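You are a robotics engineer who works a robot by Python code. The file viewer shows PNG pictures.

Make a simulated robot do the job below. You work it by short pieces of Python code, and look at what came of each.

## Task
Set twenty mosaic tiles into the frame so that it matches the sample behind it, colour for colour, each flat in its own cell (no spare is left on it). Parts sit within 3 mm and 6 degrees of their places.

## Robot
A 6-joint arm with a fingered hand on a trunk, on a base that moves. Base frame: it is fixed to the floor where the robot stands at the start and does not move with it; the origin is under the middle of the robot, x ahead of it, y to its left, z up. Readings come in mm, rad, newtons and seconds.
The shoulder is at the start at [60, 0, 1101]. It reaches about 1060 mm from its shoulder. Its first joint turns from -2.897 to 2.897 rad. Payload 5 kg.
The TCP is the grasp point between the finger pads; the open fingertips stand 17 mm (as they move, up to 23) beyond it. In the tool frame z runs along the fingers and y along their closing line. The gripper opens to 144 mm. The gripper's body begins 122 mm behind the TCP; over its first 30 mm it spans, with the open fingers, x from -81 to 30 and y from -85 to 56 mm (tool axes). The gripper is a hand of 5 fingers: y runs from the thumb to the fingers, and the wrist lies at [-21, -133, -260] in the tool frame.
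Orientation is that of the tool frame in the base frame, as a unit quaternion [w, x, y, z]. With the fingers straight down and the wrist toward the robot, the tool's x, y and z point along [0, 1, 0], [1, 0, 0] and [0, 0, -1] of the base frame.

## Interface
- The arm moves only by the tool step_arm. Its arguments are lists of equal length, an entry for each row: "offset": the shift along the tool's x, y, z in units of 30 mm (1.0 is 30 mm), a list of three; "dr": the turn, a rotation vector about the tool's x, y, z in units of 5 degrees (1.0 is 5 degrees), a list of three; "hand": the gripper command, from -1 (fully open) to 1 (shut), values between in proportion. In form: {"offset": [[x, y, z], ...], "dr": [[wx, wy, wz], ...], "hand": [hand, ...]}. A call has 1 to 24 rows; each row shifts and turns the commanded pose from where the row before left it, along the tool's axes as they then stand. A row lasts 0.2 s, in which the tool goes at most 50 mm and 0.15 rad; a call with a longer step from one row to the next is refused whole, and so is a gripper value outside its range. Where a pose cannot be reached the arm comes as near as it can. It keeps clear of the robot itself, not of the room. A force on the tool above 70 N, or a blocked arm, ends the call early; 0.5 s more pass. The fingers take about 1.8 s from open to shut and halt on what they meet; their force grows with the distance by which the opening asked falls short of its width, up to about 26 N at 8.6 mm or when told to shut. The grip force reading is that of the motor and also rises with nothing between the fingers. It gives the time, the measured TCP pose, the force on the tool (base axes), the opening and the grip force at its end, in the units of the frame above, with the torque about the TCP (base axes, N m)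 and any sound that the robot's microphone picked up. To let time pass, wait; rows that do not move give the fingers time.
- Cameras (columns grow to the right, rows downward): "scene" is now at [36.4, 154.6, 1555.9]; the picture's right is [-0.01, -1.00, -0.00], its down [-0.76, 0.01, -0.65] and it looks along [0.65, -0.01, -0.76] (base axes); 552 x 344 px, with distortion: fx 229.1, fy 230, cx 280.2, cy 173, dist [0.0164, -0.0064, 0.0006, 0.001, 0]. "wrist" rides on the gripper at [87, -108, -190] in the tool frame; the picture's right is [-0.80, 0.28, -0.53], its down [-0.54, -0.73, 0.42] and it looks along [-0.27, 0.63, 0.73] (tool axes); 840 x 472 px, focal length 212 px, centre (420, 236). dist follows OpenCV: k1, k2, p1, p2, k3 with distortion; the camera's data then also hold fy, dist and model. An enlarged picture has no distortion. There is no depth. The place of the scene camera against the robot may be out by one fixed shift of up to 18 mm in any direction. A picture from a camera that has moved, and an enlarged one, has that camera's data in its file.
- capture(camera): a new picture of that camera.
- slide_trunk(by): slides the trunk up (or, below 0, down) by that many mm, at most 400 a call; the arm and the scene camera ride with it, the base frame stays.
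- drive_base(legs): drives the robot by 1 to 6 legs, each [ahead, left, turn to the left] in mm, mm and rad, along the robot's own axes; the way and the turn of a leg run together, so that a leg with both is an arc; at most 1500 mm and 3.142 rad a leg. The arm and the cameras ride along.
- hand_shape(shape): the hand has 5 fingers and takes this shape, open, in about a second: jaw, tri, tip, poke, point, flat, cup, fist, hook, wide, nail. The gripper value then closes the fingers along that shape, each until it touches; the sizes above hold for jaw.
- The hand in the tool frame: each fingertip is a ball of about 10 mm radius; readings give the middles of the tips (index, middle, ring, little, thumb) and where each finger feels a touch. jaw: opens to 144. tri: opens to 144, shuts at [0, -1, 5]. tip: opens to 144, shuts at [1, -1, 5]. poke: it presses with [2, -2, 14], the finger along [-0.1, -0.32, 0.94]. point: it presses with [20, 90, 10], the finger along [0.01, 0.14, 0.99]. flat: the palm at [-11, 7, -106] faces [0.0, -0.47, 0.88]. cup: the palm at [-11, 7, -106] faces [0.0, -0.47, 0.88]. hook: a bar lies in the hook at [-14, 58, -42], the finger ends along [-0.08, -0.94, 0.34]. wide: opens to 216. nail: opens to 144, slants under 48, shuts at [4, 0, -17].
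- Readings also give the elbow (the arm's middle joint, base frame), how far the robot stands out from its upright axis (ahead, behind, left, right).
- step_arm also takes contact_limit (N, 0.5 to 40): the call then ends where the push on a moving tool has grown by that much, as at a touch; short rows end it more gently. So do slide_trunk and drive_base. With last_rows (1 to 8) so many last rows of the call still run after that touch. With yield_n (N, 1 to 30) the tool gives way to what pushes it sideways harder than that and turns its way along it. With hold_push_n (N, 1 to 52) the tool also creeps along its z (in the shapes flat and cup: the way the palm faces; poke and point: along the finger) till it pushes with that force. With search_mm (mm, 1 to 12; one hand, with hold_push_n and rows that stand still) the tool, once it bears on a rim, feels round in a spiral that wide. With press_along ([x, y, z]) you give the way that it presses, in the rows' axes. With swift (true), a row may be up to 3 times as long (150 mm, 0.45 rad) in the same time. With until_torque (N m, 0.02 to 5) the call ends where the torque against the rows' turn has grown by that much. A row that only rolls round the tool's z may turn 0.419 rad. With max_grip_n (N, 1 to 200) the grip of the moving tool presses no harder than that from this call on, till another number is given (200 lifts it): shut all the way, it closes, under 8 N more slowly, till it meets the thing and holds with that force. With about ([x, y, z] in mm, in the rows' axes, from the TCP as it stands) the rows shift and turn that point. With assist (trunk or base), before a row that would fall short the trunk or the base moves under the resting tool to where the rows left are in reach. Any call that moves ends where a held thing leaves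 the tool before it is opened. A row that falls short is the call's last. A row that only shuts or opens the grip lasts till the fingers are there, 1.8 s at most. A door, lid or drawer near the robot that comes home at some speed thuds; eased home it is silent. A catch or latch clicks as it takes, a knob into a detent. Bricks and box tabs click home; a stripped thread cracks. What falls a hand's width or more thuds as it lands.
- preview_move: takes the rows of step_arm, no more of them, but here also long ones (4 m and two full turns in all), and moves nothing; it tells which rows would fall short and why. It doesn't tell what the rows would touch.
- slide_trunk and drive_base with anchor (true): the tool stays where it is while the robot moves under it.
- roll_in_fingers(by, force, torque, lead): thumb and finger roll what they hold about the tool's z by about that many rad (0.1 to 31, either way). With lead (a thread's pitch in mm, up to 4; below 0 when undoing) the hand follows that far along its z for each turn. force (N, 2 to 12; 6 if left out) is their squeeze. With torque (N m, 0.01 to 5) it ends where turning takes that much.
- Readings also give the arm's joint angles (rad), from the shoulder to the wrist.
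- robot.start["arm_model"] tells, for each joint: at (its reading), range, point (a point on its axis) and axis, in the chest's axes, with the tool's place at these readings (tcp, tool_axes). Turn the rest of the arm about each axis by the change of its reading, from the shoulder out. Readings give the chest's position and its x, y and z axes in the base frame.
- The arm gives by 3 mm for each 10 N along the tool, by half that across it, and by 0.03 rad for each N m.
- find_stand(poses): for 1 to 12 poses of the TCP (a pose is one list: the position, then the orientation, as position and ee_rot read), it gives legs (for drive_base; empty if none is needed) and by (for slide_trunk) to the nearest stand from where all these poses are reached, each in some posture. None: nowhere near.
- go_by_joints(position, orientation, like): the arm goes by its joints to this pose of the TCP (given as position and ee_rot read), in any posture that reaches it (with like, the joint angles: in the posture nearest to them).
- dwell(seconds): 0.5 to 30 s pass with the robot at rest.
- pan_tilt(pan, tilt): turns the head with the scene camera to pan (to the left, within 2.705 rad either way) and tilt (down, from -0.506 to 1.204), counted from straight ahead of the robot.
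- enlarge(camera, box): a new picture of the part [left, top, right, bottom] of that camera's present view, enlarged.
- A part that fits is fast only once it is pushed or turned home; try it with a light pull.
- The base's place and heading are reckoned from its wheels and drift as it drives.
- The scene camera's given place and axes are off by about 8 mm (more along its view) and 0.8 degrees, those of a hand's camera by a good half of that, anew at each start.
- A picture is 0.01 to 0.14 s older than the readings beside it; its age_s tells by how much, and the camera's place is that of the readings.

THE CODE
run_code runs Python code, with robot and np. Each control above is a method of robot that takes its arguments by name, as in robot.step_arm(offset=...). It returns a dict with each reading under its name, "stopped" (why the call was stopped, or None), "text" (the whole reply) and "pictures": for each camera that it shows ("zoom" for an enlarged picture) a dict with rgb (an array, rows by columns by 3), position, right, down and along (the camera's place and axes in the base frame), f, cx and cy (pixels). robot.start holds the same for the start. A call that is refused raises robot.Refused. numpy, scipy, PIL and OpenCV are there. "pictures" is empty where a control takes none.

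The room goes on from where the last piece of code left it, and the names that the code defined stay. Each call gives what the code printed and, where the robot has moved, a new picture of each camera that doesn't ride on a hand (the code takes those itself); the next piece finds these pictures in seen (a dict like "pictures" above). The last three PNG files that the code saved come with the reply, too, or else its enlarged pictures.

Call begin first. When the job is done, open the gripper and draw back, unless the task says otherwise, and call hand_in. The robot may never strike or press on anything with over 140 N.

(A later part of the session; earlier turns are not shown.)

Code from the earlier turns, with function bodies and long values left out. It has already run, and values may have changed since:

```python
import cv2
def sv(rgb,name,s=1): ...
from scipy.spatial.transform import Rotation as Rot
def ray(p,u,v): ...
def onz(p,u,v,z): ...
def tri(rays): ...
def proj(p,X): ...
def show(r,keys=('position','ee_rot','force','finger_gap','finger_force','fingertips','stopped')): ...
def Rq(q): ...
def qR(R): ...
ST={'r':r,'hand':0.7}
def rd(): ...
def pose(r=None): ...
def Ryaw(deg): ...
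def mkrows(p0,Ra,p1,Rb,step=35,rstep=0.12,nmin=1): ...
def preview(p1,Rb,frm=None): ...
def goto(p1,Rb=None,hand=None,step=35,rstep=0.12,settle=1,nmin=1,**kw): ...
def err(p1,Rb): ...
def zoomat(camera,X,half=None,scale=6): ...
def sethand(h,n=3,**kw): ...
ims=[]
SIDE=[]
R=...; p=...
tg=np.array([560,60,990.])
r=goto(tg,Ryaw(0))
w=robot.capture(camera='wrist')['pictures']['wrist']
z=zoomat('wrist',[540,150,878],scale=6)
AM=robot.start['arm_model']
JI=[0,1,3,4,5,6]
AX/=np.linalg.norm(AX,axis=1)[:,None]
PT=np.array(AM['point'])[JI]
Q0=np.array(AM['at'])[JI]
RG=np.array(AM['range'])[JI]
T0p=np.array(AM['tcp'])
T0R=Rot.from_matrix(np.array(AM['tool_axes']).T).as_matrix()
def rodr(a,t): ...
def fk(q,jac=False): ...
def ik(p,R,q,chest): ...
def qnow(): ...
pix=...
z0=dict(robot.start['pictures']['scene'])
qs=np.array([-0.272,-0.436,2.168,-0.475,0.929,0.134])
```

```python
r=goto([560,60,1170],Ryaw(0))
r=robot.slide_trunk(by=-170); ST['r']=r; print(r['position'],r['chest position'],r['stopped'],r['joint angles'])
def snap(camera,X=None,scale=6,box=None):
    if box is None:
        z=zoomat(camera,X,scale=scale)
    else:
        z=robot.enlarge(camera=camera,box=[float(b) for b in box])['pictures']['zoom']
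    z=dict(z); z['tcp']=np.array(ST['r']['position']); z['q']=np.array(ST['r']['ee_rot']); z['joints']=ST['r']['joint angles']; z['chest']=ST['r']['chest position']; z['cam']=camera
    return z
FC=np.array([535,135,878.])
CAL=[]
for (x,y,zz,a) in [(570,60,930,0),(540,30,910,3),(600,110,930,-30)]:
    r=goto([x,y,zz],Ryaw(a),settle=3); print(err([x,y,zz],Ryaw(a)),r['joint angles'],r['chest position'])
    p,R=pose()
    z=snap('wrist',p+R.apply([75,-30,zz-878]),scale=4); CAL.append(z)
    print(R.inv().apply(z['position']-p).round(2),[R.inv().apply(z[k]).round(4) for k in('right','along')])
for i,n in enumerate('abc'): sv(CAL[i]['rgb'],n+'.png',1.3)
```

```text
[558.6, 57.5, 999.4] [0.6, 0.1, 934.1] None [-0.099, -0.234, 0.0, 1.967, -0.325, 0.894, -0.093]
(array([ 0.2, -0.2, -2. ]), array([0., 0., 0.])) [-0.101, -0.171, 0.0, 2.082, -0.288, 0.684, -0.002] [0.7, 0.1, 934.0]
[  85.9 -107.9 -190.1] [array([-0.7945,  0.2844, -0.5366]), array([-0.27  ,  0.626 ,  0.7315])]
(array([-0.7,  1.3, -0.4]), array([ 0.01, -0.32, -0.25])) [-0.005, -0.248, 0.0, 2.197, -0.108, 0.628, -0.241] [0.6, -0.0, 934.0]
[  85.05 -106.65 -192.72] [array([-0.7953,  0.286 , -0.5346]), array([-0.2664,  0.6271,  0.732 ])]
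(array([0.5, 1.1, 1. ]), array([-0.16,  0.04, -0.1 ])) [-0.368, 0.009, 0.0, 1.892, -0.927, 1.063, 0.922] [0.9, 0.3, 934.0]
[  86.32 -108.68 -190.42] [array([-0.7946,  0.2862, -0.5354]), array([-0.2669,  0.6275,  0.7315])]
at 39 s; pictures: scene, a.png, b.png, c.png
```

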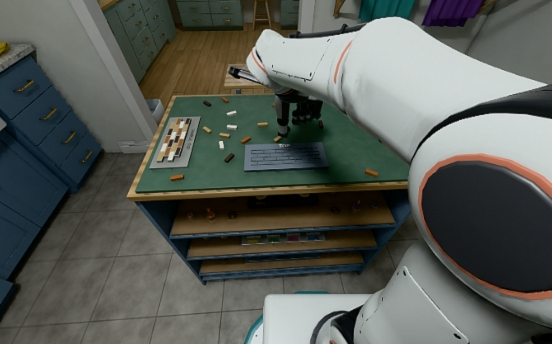

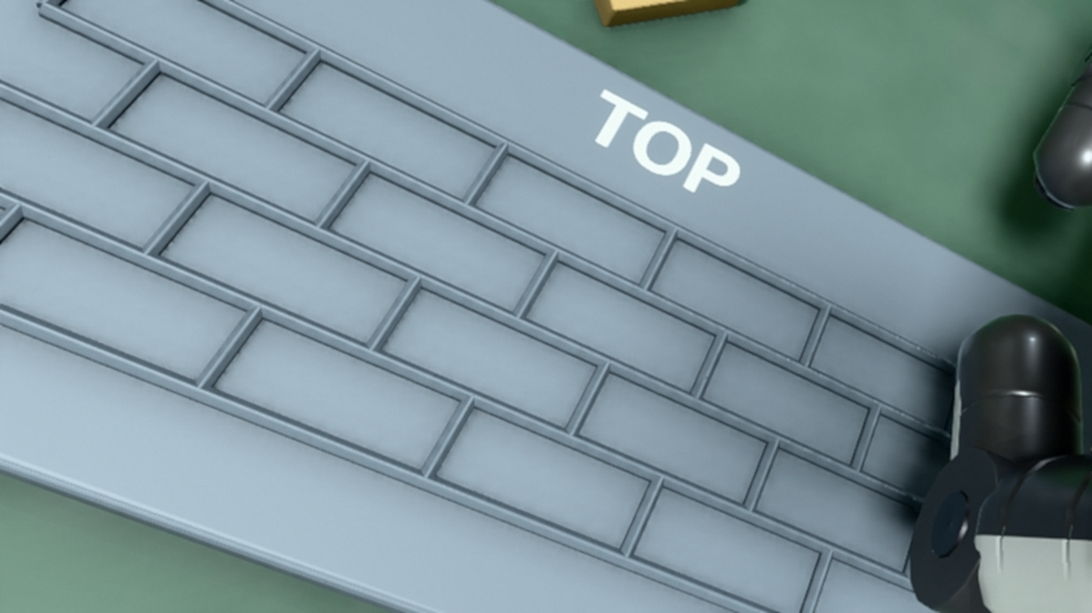

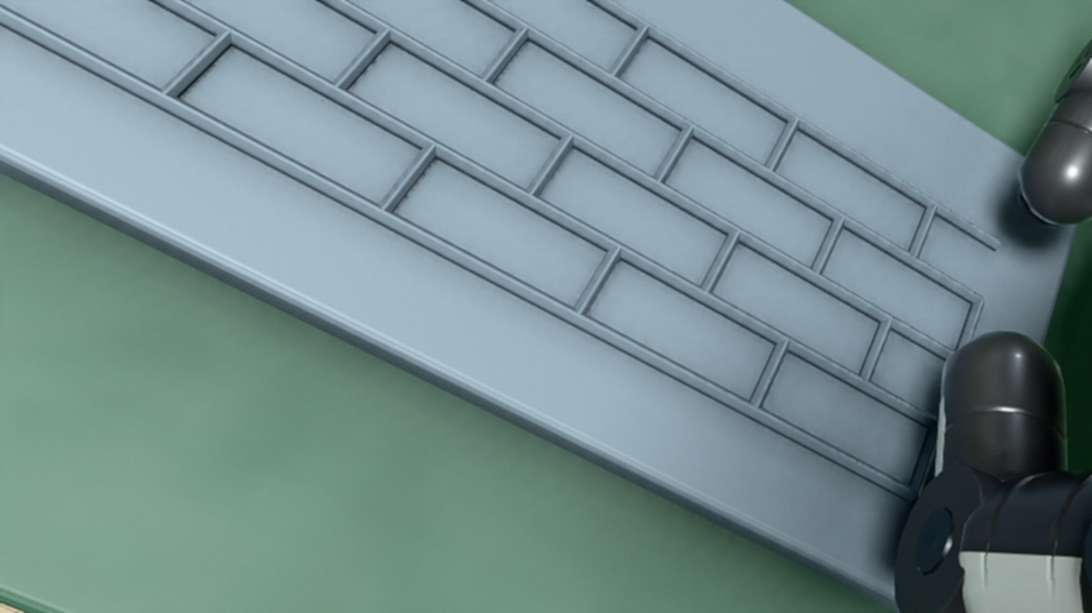

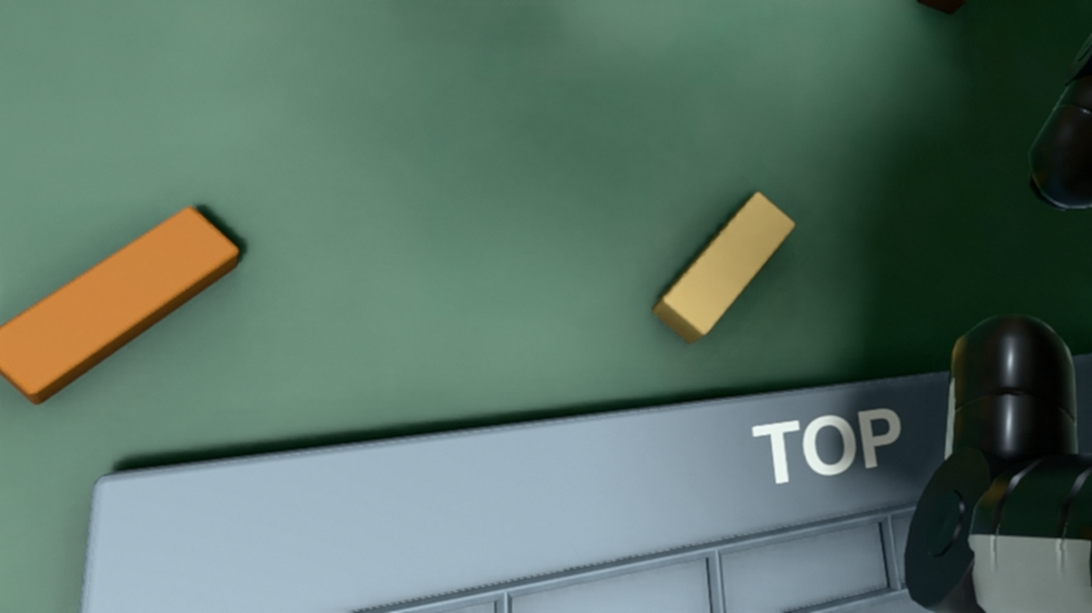

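```python
from scipy.optimize import least_squares
from scipy.ndimage import map_coordinates, gaussian_filter
z=CAL[0]
# clicked ridge junctions in CAL[0] (1.3x): (a in pitches, b in pitches)
cl=[((317,52),(-1.75,2)),((504,145),(-0.75,2)),((674,230),(0.25,2)),((827,306),(1.25,2)),((205,385),(-1.25,-2)),((428,474),(-0.25,-2)),((626,553),(0.75,-2)),((557,252),(-0.25,1)),((419,278),(-0.75,0))]
uv=np.array([c[0] for c in cl])/1.3; ab=np.array([c[1] for c in cl],float)
def FR(fp):  # frame params x,y,z,yaw -> origin, axes a,b,n
    c,s=np.cos(fp[3]),np.sin(fp[3]); return np.array(fp[:3]),np.array([s,-c,0]),np.array([c,s,0])
def res(x):
    o,A,B=FR([x[0],x[1],879.5,x[2]]); X=o+np.outer(ab[:,0]*x[3],A)+np.outer(ab[:,1]*x[4],B); return (proj(z,X)-uv).ravel()
s=least_squares(res,[535,135,0.05,38.5,15.5]); print(s.x,np.abs(s.fun).max())
FP=np.array([s.x[0],s.x[1],879.5,s.x[2]]); PA,PB=s.x[3:]
def rect(z,o,A,B,ar,br,ppm=6):
    a=np.arange(ar[0],ar[1],1/ppm); b=np.arange(br[1],br[0],-1/ppm)
    aa,bb=np.meshgrid(a,b); X=o+aa.reshape(-1,1)*A+bb.reshape(-1,1)*B
    u=proj(z,X).astype(np.float32).reshape(*aa.shape,2)
    return cv2.remap(z['rgb'],u[...,0]-0.5,u[...,1]-0.5,cv2.INTER_CUBIC)
ims=[rect(c,*FR(FP),(-130,130),(-60,60),5) for c in CAL[:2]]
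sv(np.vstack(ims),'a.png')
sv(rect(CAL[0],*FR(FP),(-60,0),(-35,0),20),'b.png')
```

```text
[5.34830238e+02 1.28599695e+02 5.97796372e-02 3.95619394e+01
 1.57581795e+01] 1.5807688253603942
at 39 s; pictures: a.png, b.png
```

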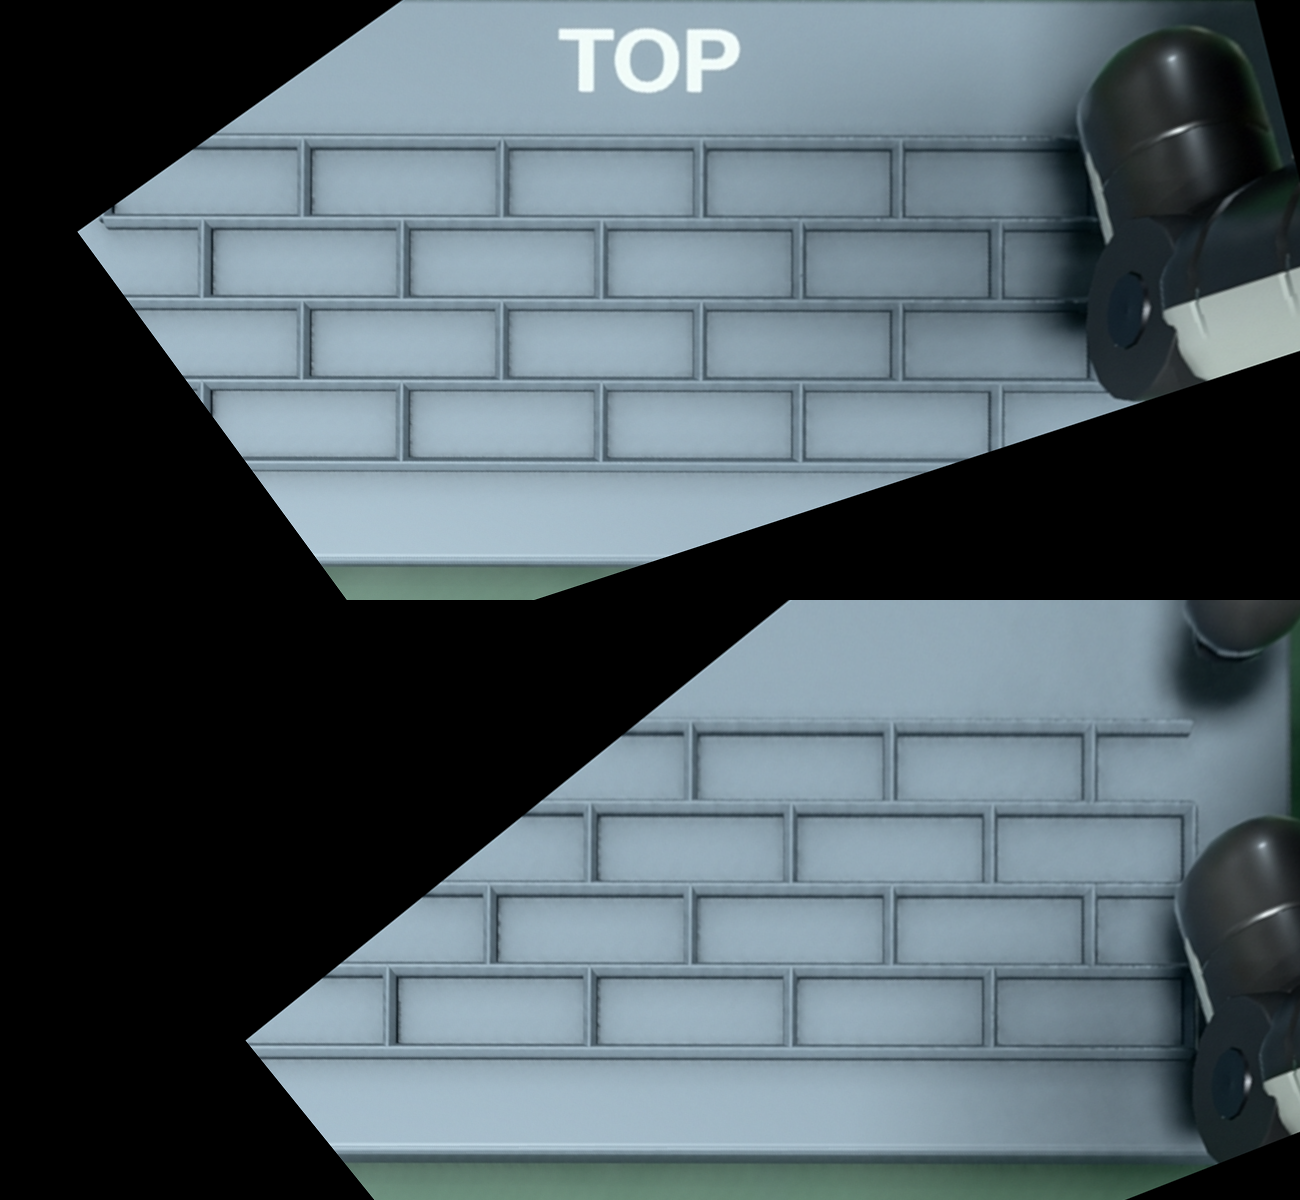

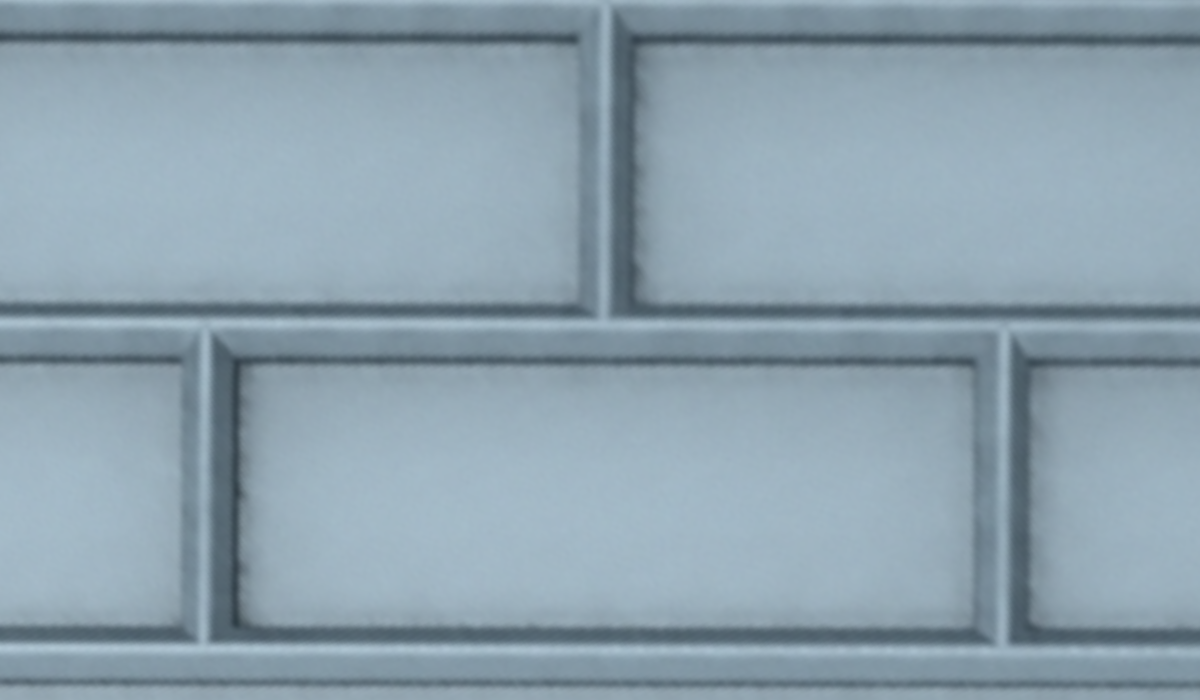

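```python
from scipy.ndimage import gaussian_filter1d
PA,PB=39.6,16.0
def segs():
    S=[] # centre a,b (in pitches), direction (0: along a), half length mm
    for k in range(5):
        for j in range(11):
            S.append((-2.5+0.5*j,2-k,0,6.5))
    for r_ in range(4):
        for c in range(6):
            S.append((c-2.75+0.5*(r_%2),1.5-r_,1,5.0))
    return np.array(S)
SEG=segs()
def samp(img,uv): return map_coordinates(img,[uv[...,1]-0.5,uv[...,0]-0.5],order=1,mode='constant',cval=np.nan)
def camd(z,x):  # camera moved by x: shift (base mm), rotvec about camera position
    R=Rot.from_rotvec(x[3:6]); c=dict(z); c['position']=np.array(z['position'])+x[:3]
    for k in('right','down','along'): c[k]=R.apply(z[k])
    return c
def ortho(z):
    M=np.array([z['right'],z['down'],z['along']]).T; U,_,Vt=np.linalg.svd(M); M=U@Vt
    c=dict(z); c['right'],c['down'],c['along']=M.T; c['position']=np.array(z['position'],float); return c
def coarse(z,fp,rng=6):
    o,A,B=FR(fp); ppm=3
    im=rect(z,o,A,B,(-120-rng,120+rng),(-40-rng,40+rng),ppm).astype(np.float32)
    g=im.mean(2); ok=((im[...,2]>im[...,0]+4)&(im[...,2]>im[...,1]-3)&(g>45)).astype(np.float32)
    ok=cv2.erode(ok,np.ones((5,5)))
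    lg=np.log(g+5); sm=gaussian_filter(lg*ok,6)/(gaussian_filter(ok,6)+1e-3); d=np.clip(sm-lg,-0.3,0.3)*ok
    T=np.zeros((80*ppm,240*ppm),np.float32)
    for a,b,dr_,h in SEG:
        u=(a*PA+120)*ppm; v=(40-b*PB)*ppm; hu,hv=((PA/4,1.3) if dr_==0 else (1.3,PB/2))
        T[int(round(v-hv*ppm)):int(round(v+hv*ppm))+1,int(round(u-hu*ppm)):int(round(u+hu*ppm))+1]=1
    c=cv2.matchTemplate(d.astype(np.float32),T,cv2.TM_CCORR); j,i=np.unravel_index(c.argmax(),c.shape)
    return (i/ppm-rng)*A-(j/ppm-rng)*B
def ridges(z,fp,rng=1.0,thr=0.012):
    o,A,B=FR(fp); rgb=z['rgb'].astype(np.float32); g=rgb.mean(2); bl=rgb[...,2]-rgb[...,0]; bg=rgb[...,2]-rgb[...,1]
    t=np.arange(-3.5,3.501,0.05); out=[]
    for i,(a,b,dr_,h) in enumerate(SEG):
        C=o+a*PA*A+b*PB*B; D,N=(A,B) if dr_==0 else (B,A)
        s=np.linspace(-h,h,25); X=C+s[:,None,None]*D+t[None,:,None]*N
        uv=proj(z,X.reshape(-1,3)).reshape(len(s),len(t),2); G=samp(g,uv)
        if np.isnan(G).any(): continue
        cen=np.abs(t)<1.8
        if np.percentile((samp(bl,uv)/(G+1))[:,cen],5)<0.08 or np.percentile(samp(bg,uv)[:,cen],5)<0 or G[:,cen].mean()<40: continue
        pr=np.log(np.median(G,0)+3); d2=-gaussian_filter1d(pr,5,order=2)*25
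        m=np.where(np.abs(t)<=rng)[0]; k=m[d2[m].argmax()]
        if k in(m[0],m[-1]) or d2[k]<thr: continue
        tt=t[k]+0.05*0.5*(d2[k-1]-d2[k+1])/(d2[k-1]-2*d2[k]+d2[k+1])
        out.append((i,*proj(z,C+tt*N)[0],d2[k]))
    return np.array(out)
def rres(z,fp,obs,pa=None,pb=None):
    pa=pa or PA; pb=pb or PB
    o,A,B=FR(fp); i=obs[:,0].astype(int)
    d=z['along']+np.outer((obs[:,1]-z['cx'])/z['f'],z['right'])+np.outer((obs[:,2]-z['cy'])/z['f'],z['down'])
    X=z['position']+d*((o[2]-z['position'][2])/d[:,2])[:,None]-o
    return np.where(SEG[i,2]==0,X@B-SEG[i,1]*pb,X@A-SEG[i,0]*pa)
def fitcam(z,fp,docoarse=True,sp=3,sr=0.01):
    z=ortho(z); x=np.zeros(6)
    if docoarse: x[:3]=-coarse(z,fp)
    for rng in (1.0,0.8,0.6):
        obs=ridges(camd(z,x),fp,rng)
        if len(obs)<8: return None,obs,None
        s=least_squares(lambda x:np.r_[rres(camd(z,x),fp,obs)/0.08,x[:3]/sp,x[3:]/sr],x,loss='soft_l1',x_scale=[1,1,1,.004,.004,.004]); x=s.x
    return x,obs,rres(camd(z,x),fp,obs)
for z in CAL[:2]:
    x,obs,e=fitcam(z,FP); print(x.round(4),len(obs),np.median(np.abs(e)),e.std(),np.median(obs[:,3]))
# command tracking
CMD={'p':np.array([600,110,930.]),'R':Ryaw(-30)}
def mv(p1=None,Rb=None,hand=None,step=35,rstep=0.12,settle=2,nmin=1,**kw):
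    p0,Ra=CMD['p'],CMD['R']
    if Rb is None: Rb=Ra
    if p1 is None: p1=p0
    off,dr=mkrows(p0,Ra,p1,Rb,step,rstep,nmin)
    off+= [[0,0,0]]*settle; dr+=[[0,0,0]]*settle
    if hand is not None: ST['hand']=hand
    for i in range(0,len(off),24):
        r=robot.step_arm(offset=off[i:i+24],dr=dr[i:i+24],hand=[ST['hand']]*len(off[i:i+24]),**kw); ST['r']=r
        if r['stopped']:
            print('STOP',r['stopped']); CMD['p'],CMD['R']=pose(); return r
    CMD['p'],CMD['R']=np.array(p1,float),Rb
    return r
for (x,y,zz,a) in [(560,60,930,0),(560,60,980,0),(540,120,930,30),(520,160,940,60),(540,180,950,90),(540,90,940,45),(560,80,930,10),(540,90,930,-25),(520,90,950,-55),(560,60,930,0)]:
    r=mv([x,y,zz],Ryaw(a)); p,R=pose()
    z=snap('wrist',FC,scale=3.5); z['cmd']=(CMD['p'].copy(),CMD['R']); CAL.append(z)
    print(err([x,y,zz],Ryaw(a)),r['chest position'],CMD['R'].inv().apply(z['position']-CMD['p']).round(2),CMD['R'].inv().apply(z['along']).round(4))
sv(np.vstack([np.hstack([c['rgb'] for c in CAL[3+i*3:6+i*3]]) for i in range(3)]),'a.png',0.6)
```

```text
[ 3.9116e+00  1.0206e+00 -1.1027e+00 -4.6000e-03  1.3800e-02  1.9000e-03] 57 0.0332102393114333 0.06672584940612973 0.11293331533670425
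[ 5.6860e-01 -1.2593e+00 -3.9544e+00 -3.1000e-03  0.0000e+00  8.0000e-04] 50 0.010602755307584966 0.016607746021633965 0.08143140003085136
(array([ 1.3, -1.7, -0.1]), array([-0.08,  0.08,  0.08])) [0.7, 0.1, 934.0] [  84.9 -108.2 -190.8] [-0.2667  0.6266  0.7323]
(array([ 1.9, -1. ,  0. ]), array([-0.08, -0.08,  0.08])) [0.7, 0.1, 934.0] [  84.9 -106.  -191.4] [-0.2671  0.626   0.7327]
(array([0.9, 0. , 3.3]), array([ 0.1 , -0.06, -0.  ])) [0.7, 0.1, 934.0] [  85.31 -107.56 -193.8 ] [-0.267   0.6277  0.7312]
(array([1.2, 0.9, 2.2]), array([0.03, 0.11, 0.2 ])) [0.7, 0.2, 934.0] [  86.54 -109.31 -194.3 ] [-0.2653  0.6266  0.7328]
(array([1.4, 0. , 2.6]), array([-0.11, -0.11,  0.11])) [1.0, 0.2, 934.0] [  87.4 -109.3 -193.9] [-0.2678  0.6264  0.7321]
(array([-0.2, -0.3,  1.4]), array([0.19, 0.17, 0.23])) [0.7, 0.1, 934.0] [  86.34 -110.38 -192.7 ] [-0.2626  0.6272  0.7332]
(array([-0.3, -0.2,  2.7]), array([ 0.34, -0.13,  0.14])) [0.7, 0.1, 934.0] [  84.87 -107.6  -192.7 ] [-0.2601  0.6306  0.7312]
(array([0.3, 0.5, 1.4]), array([ 0.16, -0.04,  0.09])) [0.6, 0.2, 934.0] [  85.6 -107.  -192. ] [-0.2655  0.6246  0.7343]
(array([ 0.8, -0.4,  3. ]), array([ 0.21, -0.29,  0.17])) [0.7, 0.3, 934.0] [  85.83 -107.76 -193.7 ] [-0.2603  0.6254  0.7356]
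(array([2.6, 1.1, 1.8]), array([0.  , 0.  , 0.49])) [0.7, 0.1, 934.0] [  85.4 -107.6 -193.6] [-0.2627  0.6287  0.732 ]
at 56 s; pictures: scene, a.png
```

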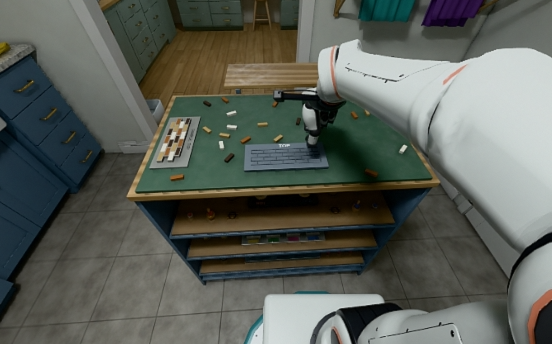

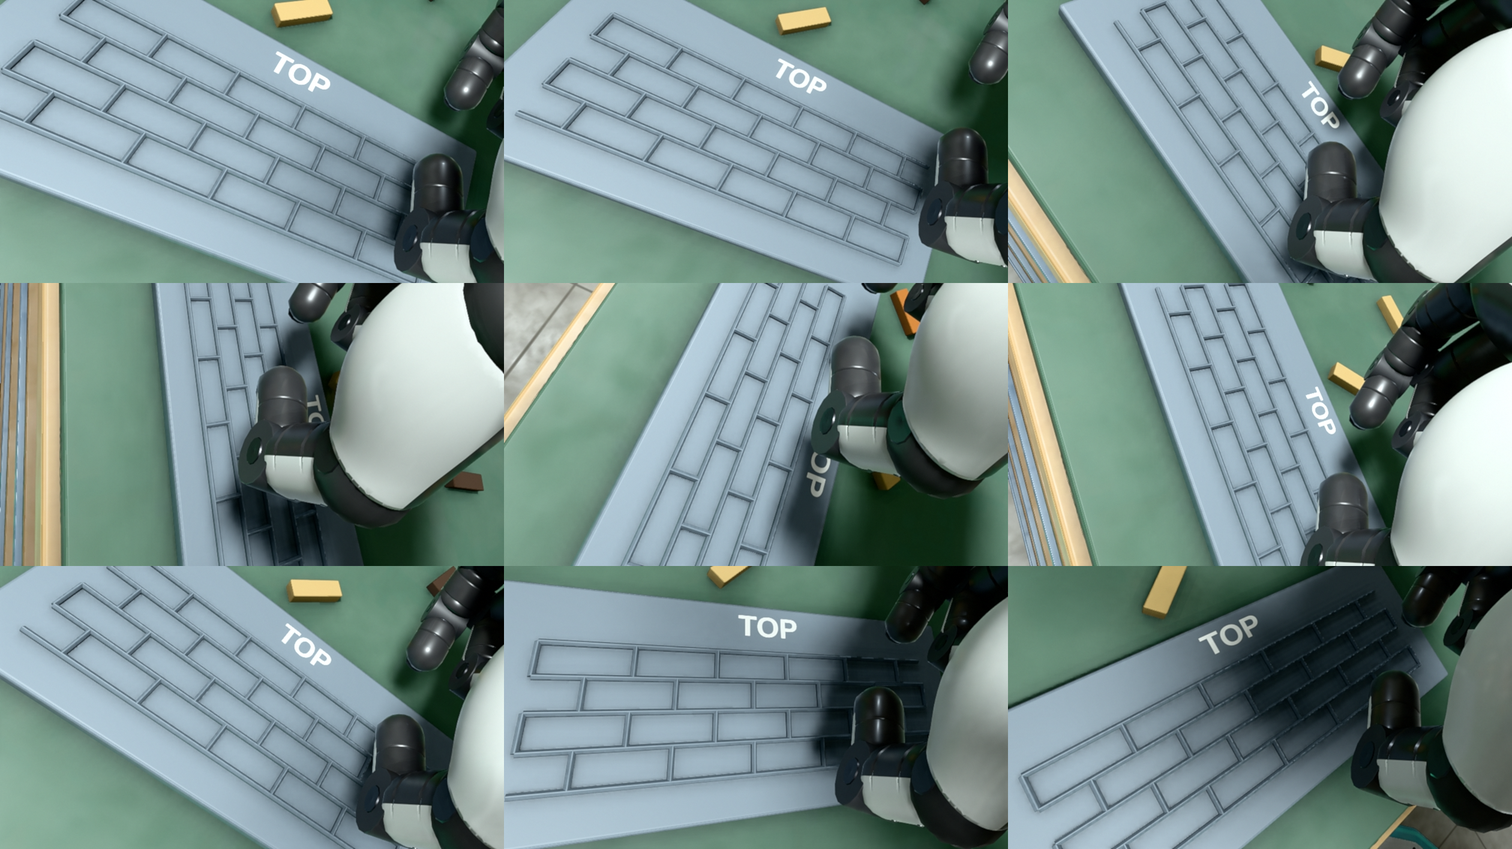

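```python
USE=[];
for i,z in enumerate(CAL):
    x,obs,e=fitcam(z,FP,sp=10,sr=0.05)
    if x is None: print(i,'fail'); continue
    print(i,x[:3].round(2),np.degrees(x[3:]).round(2),len(obs),np.median(np.abs(e)).round(3),e.std().round(3))
    if len(obs)>25 and np.median(np.abs(e))<0.06: USE.append((i,ortho(z),obs[np.abs(e)<0.2],x))
# aspect ratio
def allres(v):
    return np.concatenate([rres(camd(z,v[1+6*k:7+6*k]),FP,obs,PA,v[0]) for k,(i,z,obs,x) in enumerate(USE)])
s=least_squares(allres,np.r_[PB,np.concatenate([u[3] for u in USE])],loss='soft_l1',f_scale=0.05,x_scale='jac'); print('PB',s.x[0],np.std(s.fun))
PB=s.x[0]
SEEN=[camd(z,s.x[1+6*k:7+6*k]) for k,(i,z,obs,x) in enumerate(USE)]
def camR(c): return Rot.from_matrix(np.array([c['right'],c['down'],c['along']]).T)
def he(v,src,full=False):
    # v: mount pos(3), mount rotvec(3), frame shift(3), frame rot(3), scale
    out=[]
    for (i,z,obs,x),c in zip(USE,SEEN):
        if src=='pic': p,R=z['position'],camR(z); Rm=Rot.from_rotvec(v[3:6])
        elif src=='read': p,R=z['tcp'],Rq(z['q']); Rm=Rot.from_rotvec(v[3:6])*RM0
        else:
            if 'cmd' not in z: continue
            p,R=z['cmd']; Rm=Rot.from_rotvec(v[3:6])*RM0
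        pc=p+R.apply(v[:3]); Rc=R*Rm
        Rf=Rot.from_rotvec(v[9:12]); ps=FP[:3]+v[6:9]+v[12]*Rf.apply(c['position']-FP[:3]); Rs=Rf*camR(c)
        # compare at the tool point
        L=RM0.inv().apply([-86,108,190])
        out.append(np.r_[(pc+Rc.apply(L))-(ps+Rs.apply(L)),(Rc*Rs.inv()).as_rotvec()*300])
    return np.array(out)
RM0=Rq(CAL[3]['q']).inv()*camR(ortho(CAL[3]))
for src in('pic','read','cmd'):
    v0=np.zeros(13);v0[12]=1
    if src!='pic': v0[:3]=[86,-108,-190]
    s=least_squares(lambda v:he(v,src).ravel(),v0,x_scale='jac'); print(src,s.x[:3].round(2),np.degrees(s.x[3:6]).round(2),s.x[6:9].round(2),np.degrees(s.x[9:12]).round(2),s.x[12]); print(he(s.x,src).round(2))
```

```text
0 [ 4.18  1.15 -1.  ] [-0.29  0.86  0.1 ] 57 0.035 0.066
1 [ 0.56 -1.26 -3.96] [-0.18 -0.    0.05] 50 0.011 0.017
2 fail
3 [-12.08  -1.59  -7.01] [ 0.18 -3.32  0.16] 55 0.104 0.223
4 [9.39 0.46 4.02] [-0.12  1.94  0.3 ] 79 0.06 0.134
5 [ 0.26 -0.36 -2.9 ] [0.04 0.03 0.19] 47 0.011 0.015
6 [ 5.42 -1.12  2.89] [0.45 1.21 0.36] 30 0.031 0.236
7 [ 3.72 -1.78 -4.26] [0.61 0.08 0.33] 51 0.021 0.134
8 [ 1.7  -0.03 -2.04] [-0.13 -0.14 -0.02] 56 0.021 0.136
9 [-9.33 -0.92 -5.31] [-0.19 -2.2  -0.13] 53 0.163 0.265
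10 [ 4.    5.81 -2.2 ] [-0.93  0.71  0.03] 51 0.043 0.092
11 [ 2.37  3.73 -3.97] [-0.66 -0.04  0.12] 34 0.037 0.118
12 [-12.74  -0.79  -7.89] [ 0.27 -3.18  0.19] 64 0.149 0.289
PB 16.127071567375264 0.036269019037997084
pic [ 33.3  -24.65 -42.26] [ 0.23  0.14 -0.33] [-2.85 -1.43 71.1 ] [-0.11  0.12  0.15] 0.9605671324831611
[[ 1.15 -0.16 -0.47 -0.01  0.12  0.12]
 [-0.31  0.52  0.88 -0.9   2.58  0.12]
 [ 0.32 -0.67 -1.08 -0.78 -5.15 -0.88]
 [ 0.68  0.62  0.88 -0.05  1.69  0.06]
 [-0.19 -0.21 -1.11 -1.61 -3.51 -0.81]
 [-0.14 -0.16  1.69  0.77  1.69  0.01]
 [-1.   -0.39 -0.08  0.72  2.03  0.89]
 [ 0.58 -0.48 -1.09  1.23  0.44  0.09]
 [-1.08  0.94  0.39  0.19  0.1   0.39]]
read [  86.66 -105.7   -13.71] [-0.11 -0.32  0.73] [  -1.64   -0.31 -165.47] [-0.16  0.1  -0.79] 0.961041666153171
[[ 0.97  0.33  0.19  0.9   0.24  0.11]
 [-0.24  0.75 -0.9  -0.76  2.88 -0.61]
 [ 0.42 -1.1  -1.39 -1.52 -5.47 -0.52]
 [-0.48  0.47  1.3  -0.04  1.85 -0.03]
 [-0.08  0.16 -1.96 -1.72 -3.44 -0.31]
 [ 0.44 -0.38  1.42  0.39  1.22  0.27]
 [-0.36 -0.23 -0.05  1.15  2.18  0.69]
 [-0.08  0.28 -0.19  1.19  0.18  0.27]
 [-0.61 -0.28  1.59 -0.28  0.27  0.15]]
cmd [  85.56 -105.92 1638.33] [ 0.04 -0.25 -0.06] [-3.28000e+00 -2.60000e-01 -1.81864e+03] [-0.26  0.16 -0.12] 0.9565444723321002
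[[-0.89  0.24  0.58 -0.17 -4.59 -0.36]
 [-0.55  0.71 -0.18 -0.16  2.68  0.56]
 [ 0.12 -0.25 -2.21 -1.82 -3.68 -0.78]
 [-0.06 -0.08  0.84  0.7   1.84  0.25]
 [ 0.81 -0.28  0.37  0.33  1.78  0.09]
 [ 1.06 -0.19  0.18  1.53  0.63  0.37]
 [-0.48 -0.15  0.43 -0.04  1.65 -0.13]]
at 56 s; pictures: none, as the robot has not moved
```

```python
good=[u for u in USE if u[0] in(1,5)]
def allres(v,U): return np.concatenate([rres(camd(z,v[1+6*k:7+6*k]),FP,obs,PA,v[0]) for k,(i,z,obs,x) in enumerate(U)])
s=least_squares(allres,np.r_[PB,np.concatenate([u[3] for u in good])],args=(good,),loss='soft_l1',f_scale=0.05,x_scale='jac'); print('PB',s.x[0],s.x[0]/PA*40,np.std(s.fun),s.x[1:].round(4))
PB=s.x[0]/PA*40; PA=40.0
FP=np.array([535.0,128.8,880.0,0.058])
def fitcam(z,fp,docoarse=True,sp=5,sr=0.02,x0=None):
    z=ortho(z); x=np.zeros(6) if x0 is None else x0.copy()
    if docoarse: x[:3]-=coarse(camd(z,x),fp)
    for rng,k,fs in ((1.2,0.05,0.3),(1.0,0.15,0.15),(0.8,0.5,0.08),(0.6,1,0.05),(0.5,1,0.04)):
        obs=ridges(camd(z,x),fp,rng)
        if len(obs)<8: return None,obs,None
        def f(x):
            e=rres(camd(z,x),fp,obs)/fs
            return np.r_[np.sign(e)*np.sqrt(np.log1p(e*e)),x[:3]/sp,x[3:]/(sr*k)]
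        x=least_squares(f,x,x_scale=[1,1,1,.004,.004,.004]).x
    return x,obs,rres(camd(z,x),fp,obs)
USE=[]
for i,z in enumerate(CAL):
    x,obs,e=fitcam(z,FP)
    if x is None: print(i,'fail'); continue
    print(i,x[:3].round(2),np.degrees(x[3:]).round(2),len(obs),np.median(np.abs(e)).round(3),e.std().round(3))
    if len(obs)>25 and np.median(np.abs(e))<0.04: USE.append((i,ortho(z),obs[np.abs(e)<0.1],x))
s=least_squares(allres,np.r_[PB,np.concatenate([u[3] for u in USE])],args=(USE,),loss='soft_l1',f_scale=0.05,x_scale='jac'); print('PB',s.x[0],np.std(s.fun))
PB=s.x[0]
SEEN=[camd(z,s.x[1+6*k:7+6*k]) for k,(i,z,obs,x) in enumerate(USE)]
for src in('pic','read','cmd'):
    v0=np.zeros(13);v0[12]=1
    if src!='pic': v0[:3]=[86,-108,-190]
    s=least_squares(lambda v:np.r_[he(v,src).ravel(),(v[:3]-v0[:3])/5],v0,x_scale='jac'); print(src,s.x[:3].round(2),np.degrees(s.x[3:6]).round(2),s.x[6:9].round(2),np.degrees(s.x[9:12]).round(2),s.x[12]); print(he(s.x,src).round(2))
```

```text
PB 16.041754701826633 16.20379262810771 0.012686836007207242 [-5.0800e-01 -1.6191e+00 -4.4038e+00 -1.7000e-03 -4.7000e-03  1.3000e-03
 -8.2700e-01 -2.9180e-01 -3.4023e+00  5.0000e-04 -3.8000e-03  3.0000e-03]
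0 [2.81 4.3  1.98] [-0.54  0.69 -0.08] 56 0.039 0.124
1 [0.35 0.16 1.07] [-0.04  0.13  0.02] 50 0.023 0.086
2 fail
3 [3.5  1.11 3.42] [0.1  0.24 0.09] 66 0.021 0.042
4 [-3.16 -0.2   0.71] [-0.16 -0.57  0.15] 72 0.013 0.113
5 [0.96 1.09 3.83] [0.19 0.74 0.18] 48 0.023 0.051
6 [ 2.31 -1.13  4.09] [0.54 0.73 0.27] 32 0.018 0.039
7 [ 2.08 -0.21 -0.37] [ 0.24 -0.06  0.1 ] 49 0.006 0.101
8 [-0.88 -1.44 -0.43] [ 0.11 -0.5  -0.01] 54 0.009 0.104
9 [1.69 0.48 3.65] [-0.09  0.31  0.13] 63 0.019 0.068
10 [1.92 6.45 0.72] [-0.79  0.28 -0.05] 52 0.029 0.075
11 [ 1.81  4.66 -0.46] [-0.59 -0.24 -0.  ] 34 0.009 0.103
12 [ 0.68  3.99 -0.19] [-0.36  0.27 -0.08] 66 0.025 0.133
PB 16.254218073585555 0.02688707252511175
pic [ 0.63  1.17 -0.69] [ 0.37  0.13 -0.12] [-2.23 -1.48  6.05] [ 0.07 -0.11  0.17] 0.9732372552286744
[[ 0.57 -0.98 -0.26  1.6  -2.15  0.65]
 [-0.3   0.3   0.26 -1.01 -0.15 -0.  ]
 [-2.12 -0.4  -1.47 -1.36 -0.12 -0.16]
 [ 2.24  1.76  0.55 -0.07  4.46 -0.47]
 [ 1.27 -0.76 -0.58 -0.53 -3.62 -0.46]
 [ 0.09 -0.23 -1.07 -2.03 -3.17 -1.12]
 [-0.55 -0.52  1.62  1.01  2.34  0.14]
 [-1.07  0.82  0.98  0.04  3.44  0.41]
 [-0.3   0.8  -1.72 -0.   -0.85 -0.36]
 [ 0.18 -0.53 -0.65  1.79 -0.53  0.3 ]
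 [-0.96  1.04  0.78  0.01  0.48  0.39]
 [ 0.97 -1.29  1.56  0.74 -0.48  0.65]]
read [  87.37 -108.02 -189.49] [-0.28 -0.12  0.58] [-1.69 -0.45  5.02] [ 0.03 -0.12 -0.57] 0.9699904288132294
[[ 0.59  0.    0.34  2.53 -2.16  0.73]
 [-1.63  0.79 -1.66 -0.88  0.03 -0.63]
 [-0.7  -0.93 -1.44 -1.45  0.22 -0.52]
 [ 2.27  1.82  0.36 -0.63  4.   -0.03]
 [-0.12 -0.97 -0.21 -0.53 -3.54 -0.46]
 [ 0.65  0.21 -1.92 -2.06 -3.14 -0.54]
 [-0.12 -0.5   1.36  0.67  1.88  0.49]
 [ 0.09  0.34  0.98  0.55  3.55  0.31]
 [-2.47 -0.17 -0.62 -0.65 -0.44 -0.62]
 [-0.05  0.19  0.19  1.75 -0.94  0.57]
 [-0.89 -0.55  1.99 -0.5   0.49  0.23]
 [ 2.39 -0.22  0.62  1.09 -0.42  0.48]]
cmd [  85.2 -108.1 -190. ] [-0.22 -0.02 -0.33] [-3.13 -0.35  6.01] [-0.04  0.02  0.18] 0.9603157320815371
[[-1.28  0.31  0.24 -0.13 -0.59 -0.11]
 [ 0.9   2.32  2.4   0.64  4.06  0.39]
 [-0.07 -0.63 -1.87 -0.34 -3.39  0.39]
 [ 0.41  0.01 -2.38 -1.84 -3.8  -0.76]
 [-0.26 -0.24  0.62  1.25  2.35  0.73]
 [ 0.6   0.55  1.22  0.01  2.59 -0.05]
 [-1.31 -0.24 -1.69 -1.59 -0.06 -0.5 ]
 [ 0.89 -0.23  0.35  1.92 -1.38  0.93]
 [-0.4  -0.13  0.71 -0.71  1.04  0.2 ]
 [ 0.52 -1.72  0.39  1.99 -0.78 -1.23]]
at 56 s; pictures: none, as the robot has not moved
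```

```python
ims=[]
for i in (0,3,10,12):
    z=CAL[i]; x,obs,e=fitcam(z,FP); c=camd(ortho(z),x)
    im=rect(c,*FR(FP),(-120,120),(-40,40),6).copy()
    for o_,ee in zip(obs,e):
        a,b=SEG[int(o_[0]),:2]; cv2.putText(im,'%d'%round(ee*100),(int((a*PA+120)*6)-8,int((40-b*PB)*6)-8),0,0.5,(255,0,0),1)
    ims.append(im); print(z['f'],z['cx'],z['cy'],z['age_s'])
sv(np.vstack(ims[:2]),'a.png'); sv(np.vstack(ims[2:]),'b.png')
```

```text
849.5 788.0 46.0 0.043
743.3 733.6 84.4 0.047
743.0 628.5 29.4 0.024
743.3 734.3 78.1 0.027
at 56 s; pictures: a.png, b.png
```

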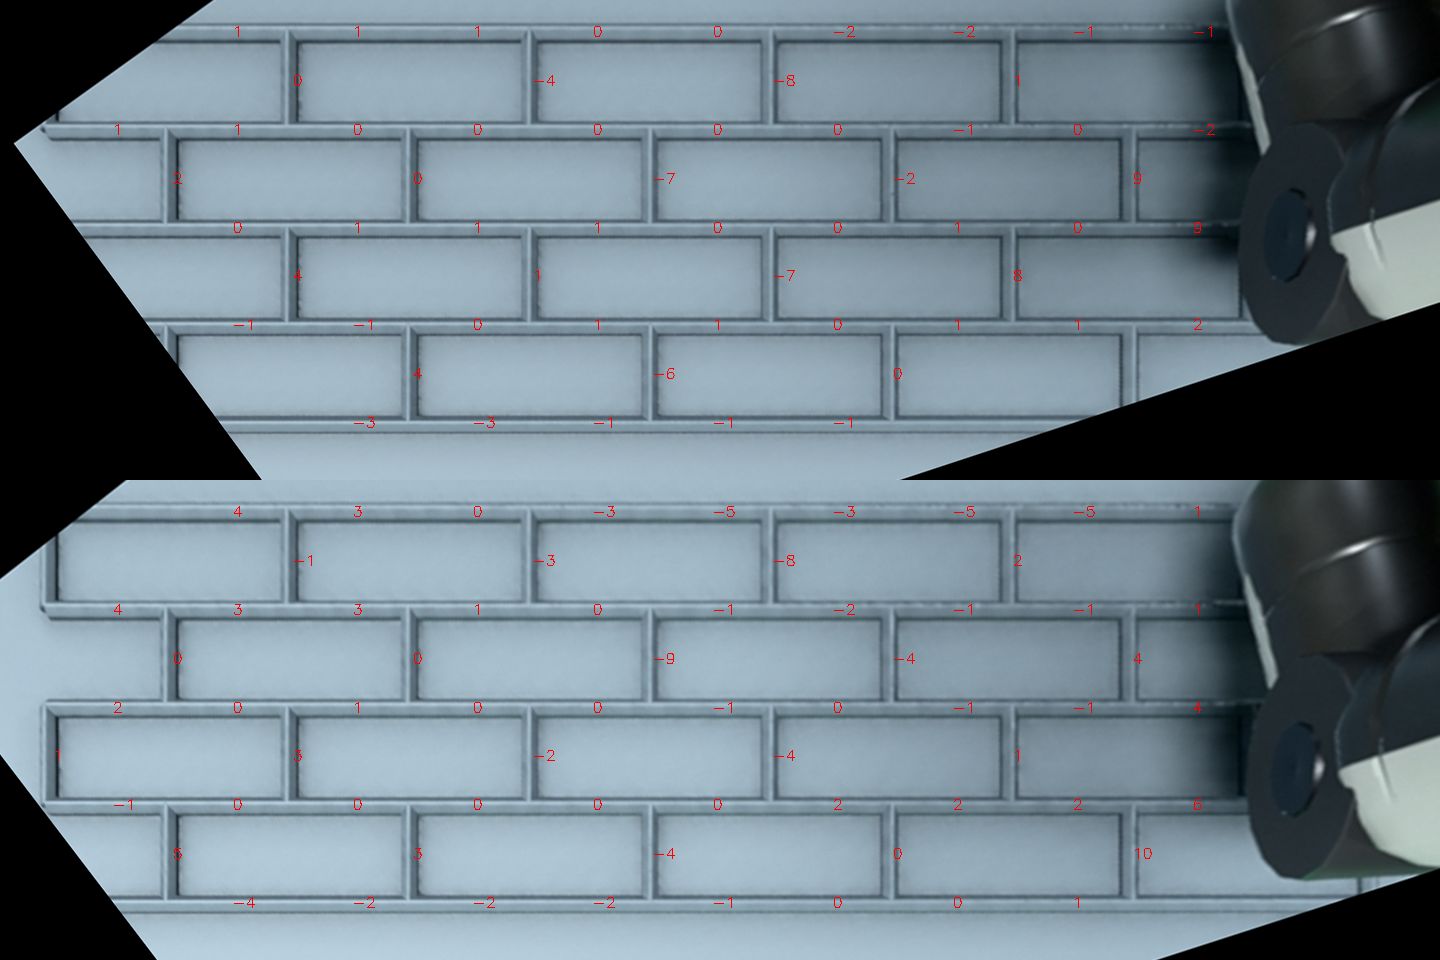

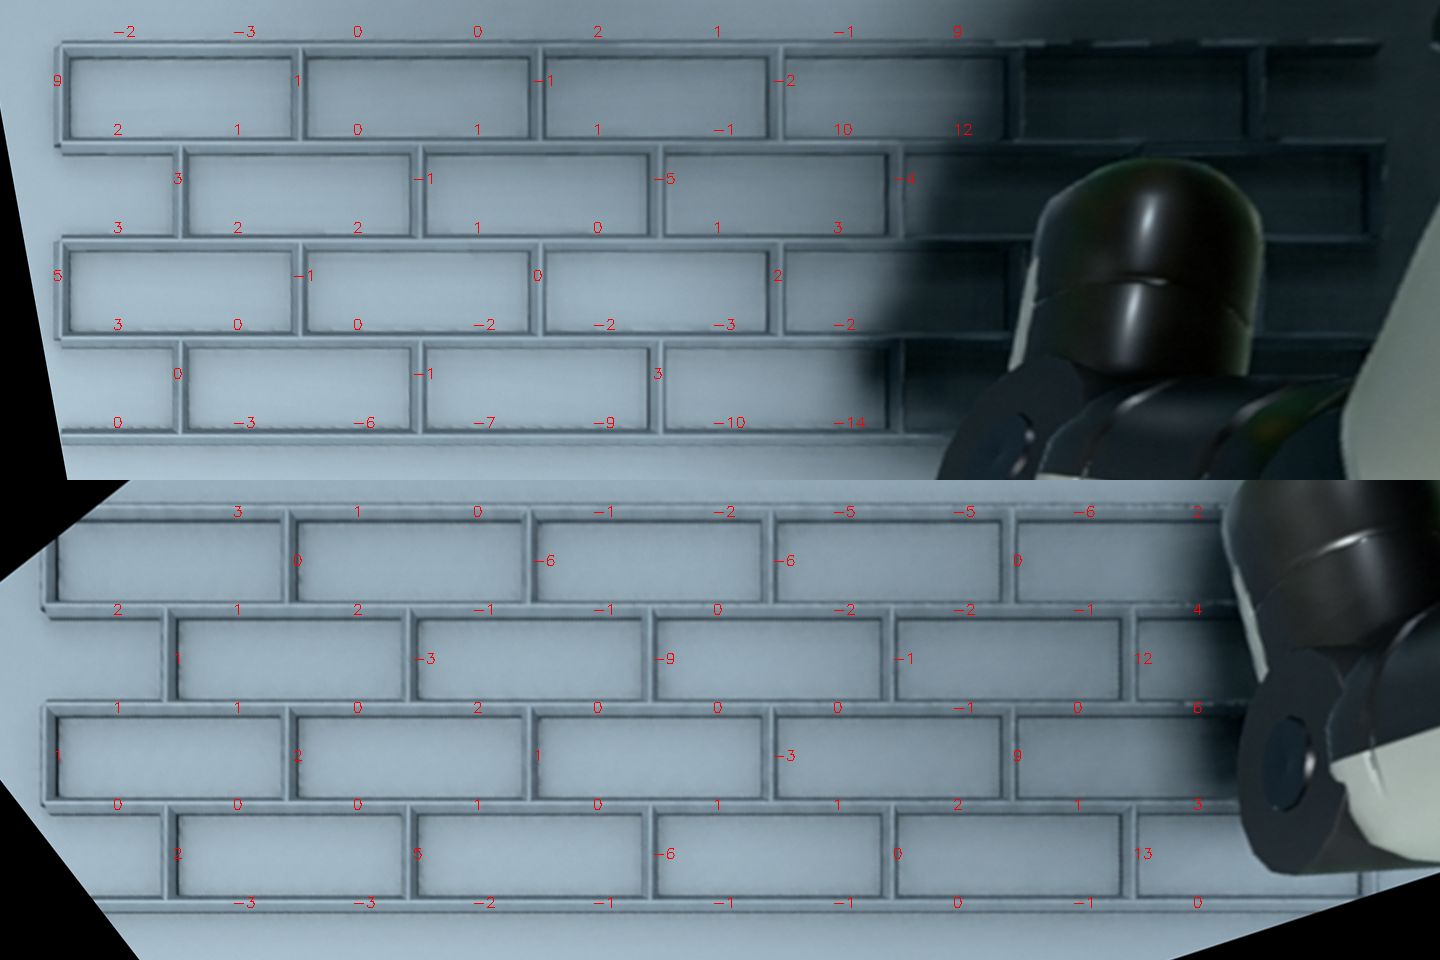

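```python
def ridges(z,fp,rng=1.0,thr=0.015,mask=None):
    o,A,B=FR(fp); rgb=z['rgb'].astype(np.float32); g=rgb.mean(2); bl=rgb[...,2]-rgb[...,0]; bg=rgb[...,2]-rgb[...,1]
    t=np.arange(-3.5,3.501,0.05); out=[]
    for i,(a,b,dr_,h) in enumerate(SEG):
        if mask is not None and not mask[i]: continue
        C=o+a*PA*A+b*PB*B; D,N=(A,B) if dr_==0 else (B,A)
        s=np.linspace(-h,h,25); X=C+s[:,None,None]*D+t[None,:,None]*N
        uv=proj(z,X.reshape(-1,3)).reshape(len(s),len(t),2); G=samp(g,uv)
        if np.isnan(G).any(): continue
        cen=np.abs(t)<1.8
        if np.percentile((samp(bl,uv)/(G+1))[:,cen],5)<0.08 or np.percentile(samp(bg,uv)[:,cen],5)<0 or G[:,cen].mean()<40: continue
        pr=gaussian_filter1d(np.log(np.median(G,0)+3),2.5)
        lo=np.array([pr[max(0,k-14):k+1].min() for k in range(len(t))]); hi=np.array([pr[k:k+15].min() for k in range(len(t))])
        sc=pr-np.maximum(lo,hi)
        m=np.where(np.abs(t)<=rng)[0]; k=m[sc[m].argmax()]
        if k in(m[0],m[-1]) or sc[k]<thr: continue
        k=k-3+pr[k-3:k+4].argmax(); den=(pr[k-1]-2*pr[k]+pr[k+1])
        tt=t[k]+np.clip(0.05*0.5*(pr[k-1]-pr[k+1])/(den-1e-9),-.05,.05)
        out.append((i,*proj(z,C+tt*N)[0],sc[k]))
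    return np.array(out)
def fitcam(z,fp,docoarse=True,sp=5,sr=0.02,x0=None,mask=None):
    z=ortho(z); x=np.zeros(6) if x0 is None else x0.copy()
    if docoarse: x[:3]-=coarse(camd(z,x),fp-np.array([0,0,1.3,0]))
    for rng,k,fs in ((2.0,0.15,0.4),(1.5,0.3,0.2),(0.8,0.5,0.08),(0.6,1,0.05),(0.5,1,0.04)):
        obs=ridges(camd(z,x),fp,rng,mask=mask)
        if len(obs)<8: return None,obs,None
        def f(x):
            e=rres(camd(z,x),fp,obs)/fs
            return np.r_[np.sign(e)*np.sqrt(np.log1p(e*e)),x[:3]/sp,x[3:]/(sr*k)]
        x=least_squares(f,x,x_scale=[1,1,1,.004,.004,.004]).x
    return x,obs,rres(camd(z,x),fp,obs)
USE=[]
for i,z in enumerate(CAL):
    x,obs,e=fitcam(z,FP)
    if x is None: print(i,'fail'); continue
    print(i,x[:3].round(2),np.degrees(x[3:]).round(2),len(obs),np.median(np.abs(e)).round(3),e.std().round(3))
    if len(obs)>25 and np.median(np.abs(e))<0.04: USE.append((i,ortho(z),obs[np.abs(e)<0.1],x))
s=least_squares(allres,np.r_[PB,np.concatenate([u[3] for u in USE])],args=(USE,),loss='soft_l1',f_scale=0.05,x_scale='jac'); print('PB',s.x[0],np.std(s.fun))
PB=s.x[0]
SEEN=[camd(z,s.x[1+6*k:7+6*k]) for k,(i,z,obs,x) in enumerate(USE)]
for src in('pic','read','cmd'):
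    v0=np.zeros(13);v0[12]=1
    if src!='pic': v0[:3]=[86,-108,-190]
    s=least_squares(lambda v:np.r_[he(v,src).ravel(),(v[:3]-v0[:3])/5],v0,x_scale='jac'); print(src,s.x[:3].round(2),np.degrees(s.x[3:6]).round(2),s.x[6:9].round(2),np.degrees(s.x[9:12]).round(2),s.x[12]); print(he(s.x,src).round(2))
```

```text
0 [1.07 0.62 1.31] [-0.08  0.23  0.06] 57 0.019 0.046
1 [-1.41 -1.39 -0.92] [-0.15  0.16 -0.03] 50 0.017 0.028
2 fail
3 [1.26 0.45 1.31] [-0.19  0.15  0.02] 66 0.016 0.047
4 [ 0.44 -0.    3.68] [-0.27  0.21  0.14] 79 0.018 0.055
5 [-1.4   0.07  0.49] [0.   0.27 0.12] 41 0.015 0.04
6 [ 0.65 -0.74  1.68] [0.1  0.48 0.08] 27 0.02 0.061
7 [ 3.26 -2.35  1.06] [0.21 0.22 0.11] 49 0.018 0.028
8 [ 0.97 -4.79  1.71] [0.28 0.28 0.11] 39 0.01 0.02
9 [-0.87 -0.8   1.17] [-0.24  0.14  0.09] 60 0.011 0.032
10 [1.56 5.34 1.18] [-0.55  0.21  0.02] 50 0.024 0.06
11 [0.6  3.36 0.42] [-0.3  -0.52 -0.02] 34 0.019 0.096
12 [ 0.15  1.22 -0.15] [-0.08  0.13  0.02] 66 0.019 0.039
PB 16.31856063859949 0.0210007990174505
pic [ 2.5   1.41 -0.05] [ 0.39 -0.22 -0.24] [-3.29 -0.3  11.44] [0.19 0.2  0.43] 0.9535632012537558
[[ 0.14 -0.92 -0.51 -0.05  0.13 -0.04]
 [ 0.4   0.02  1.04 -0.11 -0.59  0.17]
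 [-0.81 -0.26 -0.61  0.37 -0.01  0.13]
 [ 0.53  0.43 -0.59  0.81  0.32 -0.49]
 [ 1.   -0.32  0.73  0.08 -0.5  -0.2 ]
 [-0.24 -0.31  0.27  0.17 -1.58  0.28]
 [-0.49 -0.19  0.2  -0.74  1.19 -0.04]
 [-1.29  0.71 -0.02 -1.02 -0.28 -0.03]
 [ 0.94  1.1  -0.45  0.81  0.15 -0.22]
 [-0.09 -0.5  -1.26  0.84 -0.09 -0.19]
 [-0.37  1.57  0.18 -0.92  1.01  0.47]
 [ 0.27 -1.33  1.03 -0.16  0.17  0.13]]
read [  85.59 -107.33 -189.78] [-0.07  0.06  0.31] [-2.73  0.77 10.11] [ 0.15  0.19 -0.29] 0.9509381454070013
[[ 0.14  0.07  0.1   0.9   0.14  0.04]
 [-0.94  0.53 -0.87  0.02 -0.43 -0.46]
 [ 0.59 -0.8  -0.58  0.28  0.31 -0.23]
 [ 0.55  0.53 -0.79  0.21 -0.15 -0.05]
 [-0.37 -0.53  1.1   0.12 -0.43 -0.2 ]
 [ 0.35  0.14 -0.6   0.16 -1.58  0.86]
 [-0.04 -0.19 -0.06 -1.1   0.74  0.31]
 [-0.12  0.24 -0.01 -0.56 -0.16 -0.14]
 [-1.24  0.12  0.65  0.18  0.54 -0.48]
 [-0.31  0.2  -0.42  0.81 -0.49  0.08]
 [-0.29 -0.06  1.39 -1.41  1.03  0.31]
 [ 1.68 -0.25  0.09  0.2   0.24 -0.04]]
cmd [  83.94 -107.28 -190.  ] [ 0.    0.15 -0.38] [-3.98  0.83 10.  ] [0.08 0.29 0.25] 0.9442638078951995
[[ 0.09  0.55  1.17  1.5  -0.26  0.13]
 [-0.65  1.11  1.2   1.42  0.13  0.32]
 [-0.31 -0.3  -0.51  0.14 -0.11  0.6 ]
 [ 0.12 -0.23 -1.01  0.25 -2.11  0.59]
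 [-0.29  0.03 -0.76 -0.56  1.24  0.5 ]
 [ 0.61  0.48  0.32 -1.18 -1.01 -0.54]
 [-0.05  0.11 -0.37 -0.88  1.14 -0.42]
 [ 0.55 -0.32 -0.16  0.91 -0.69  0.38]
 [ 0.05  0.26  0.16 -1.62  1.86  0.23]
 [-0.12 -1.69 -0.05  0.99  0.09 -1.8 ]]
at 56 s; pictures: none, as the robot has not moved
```

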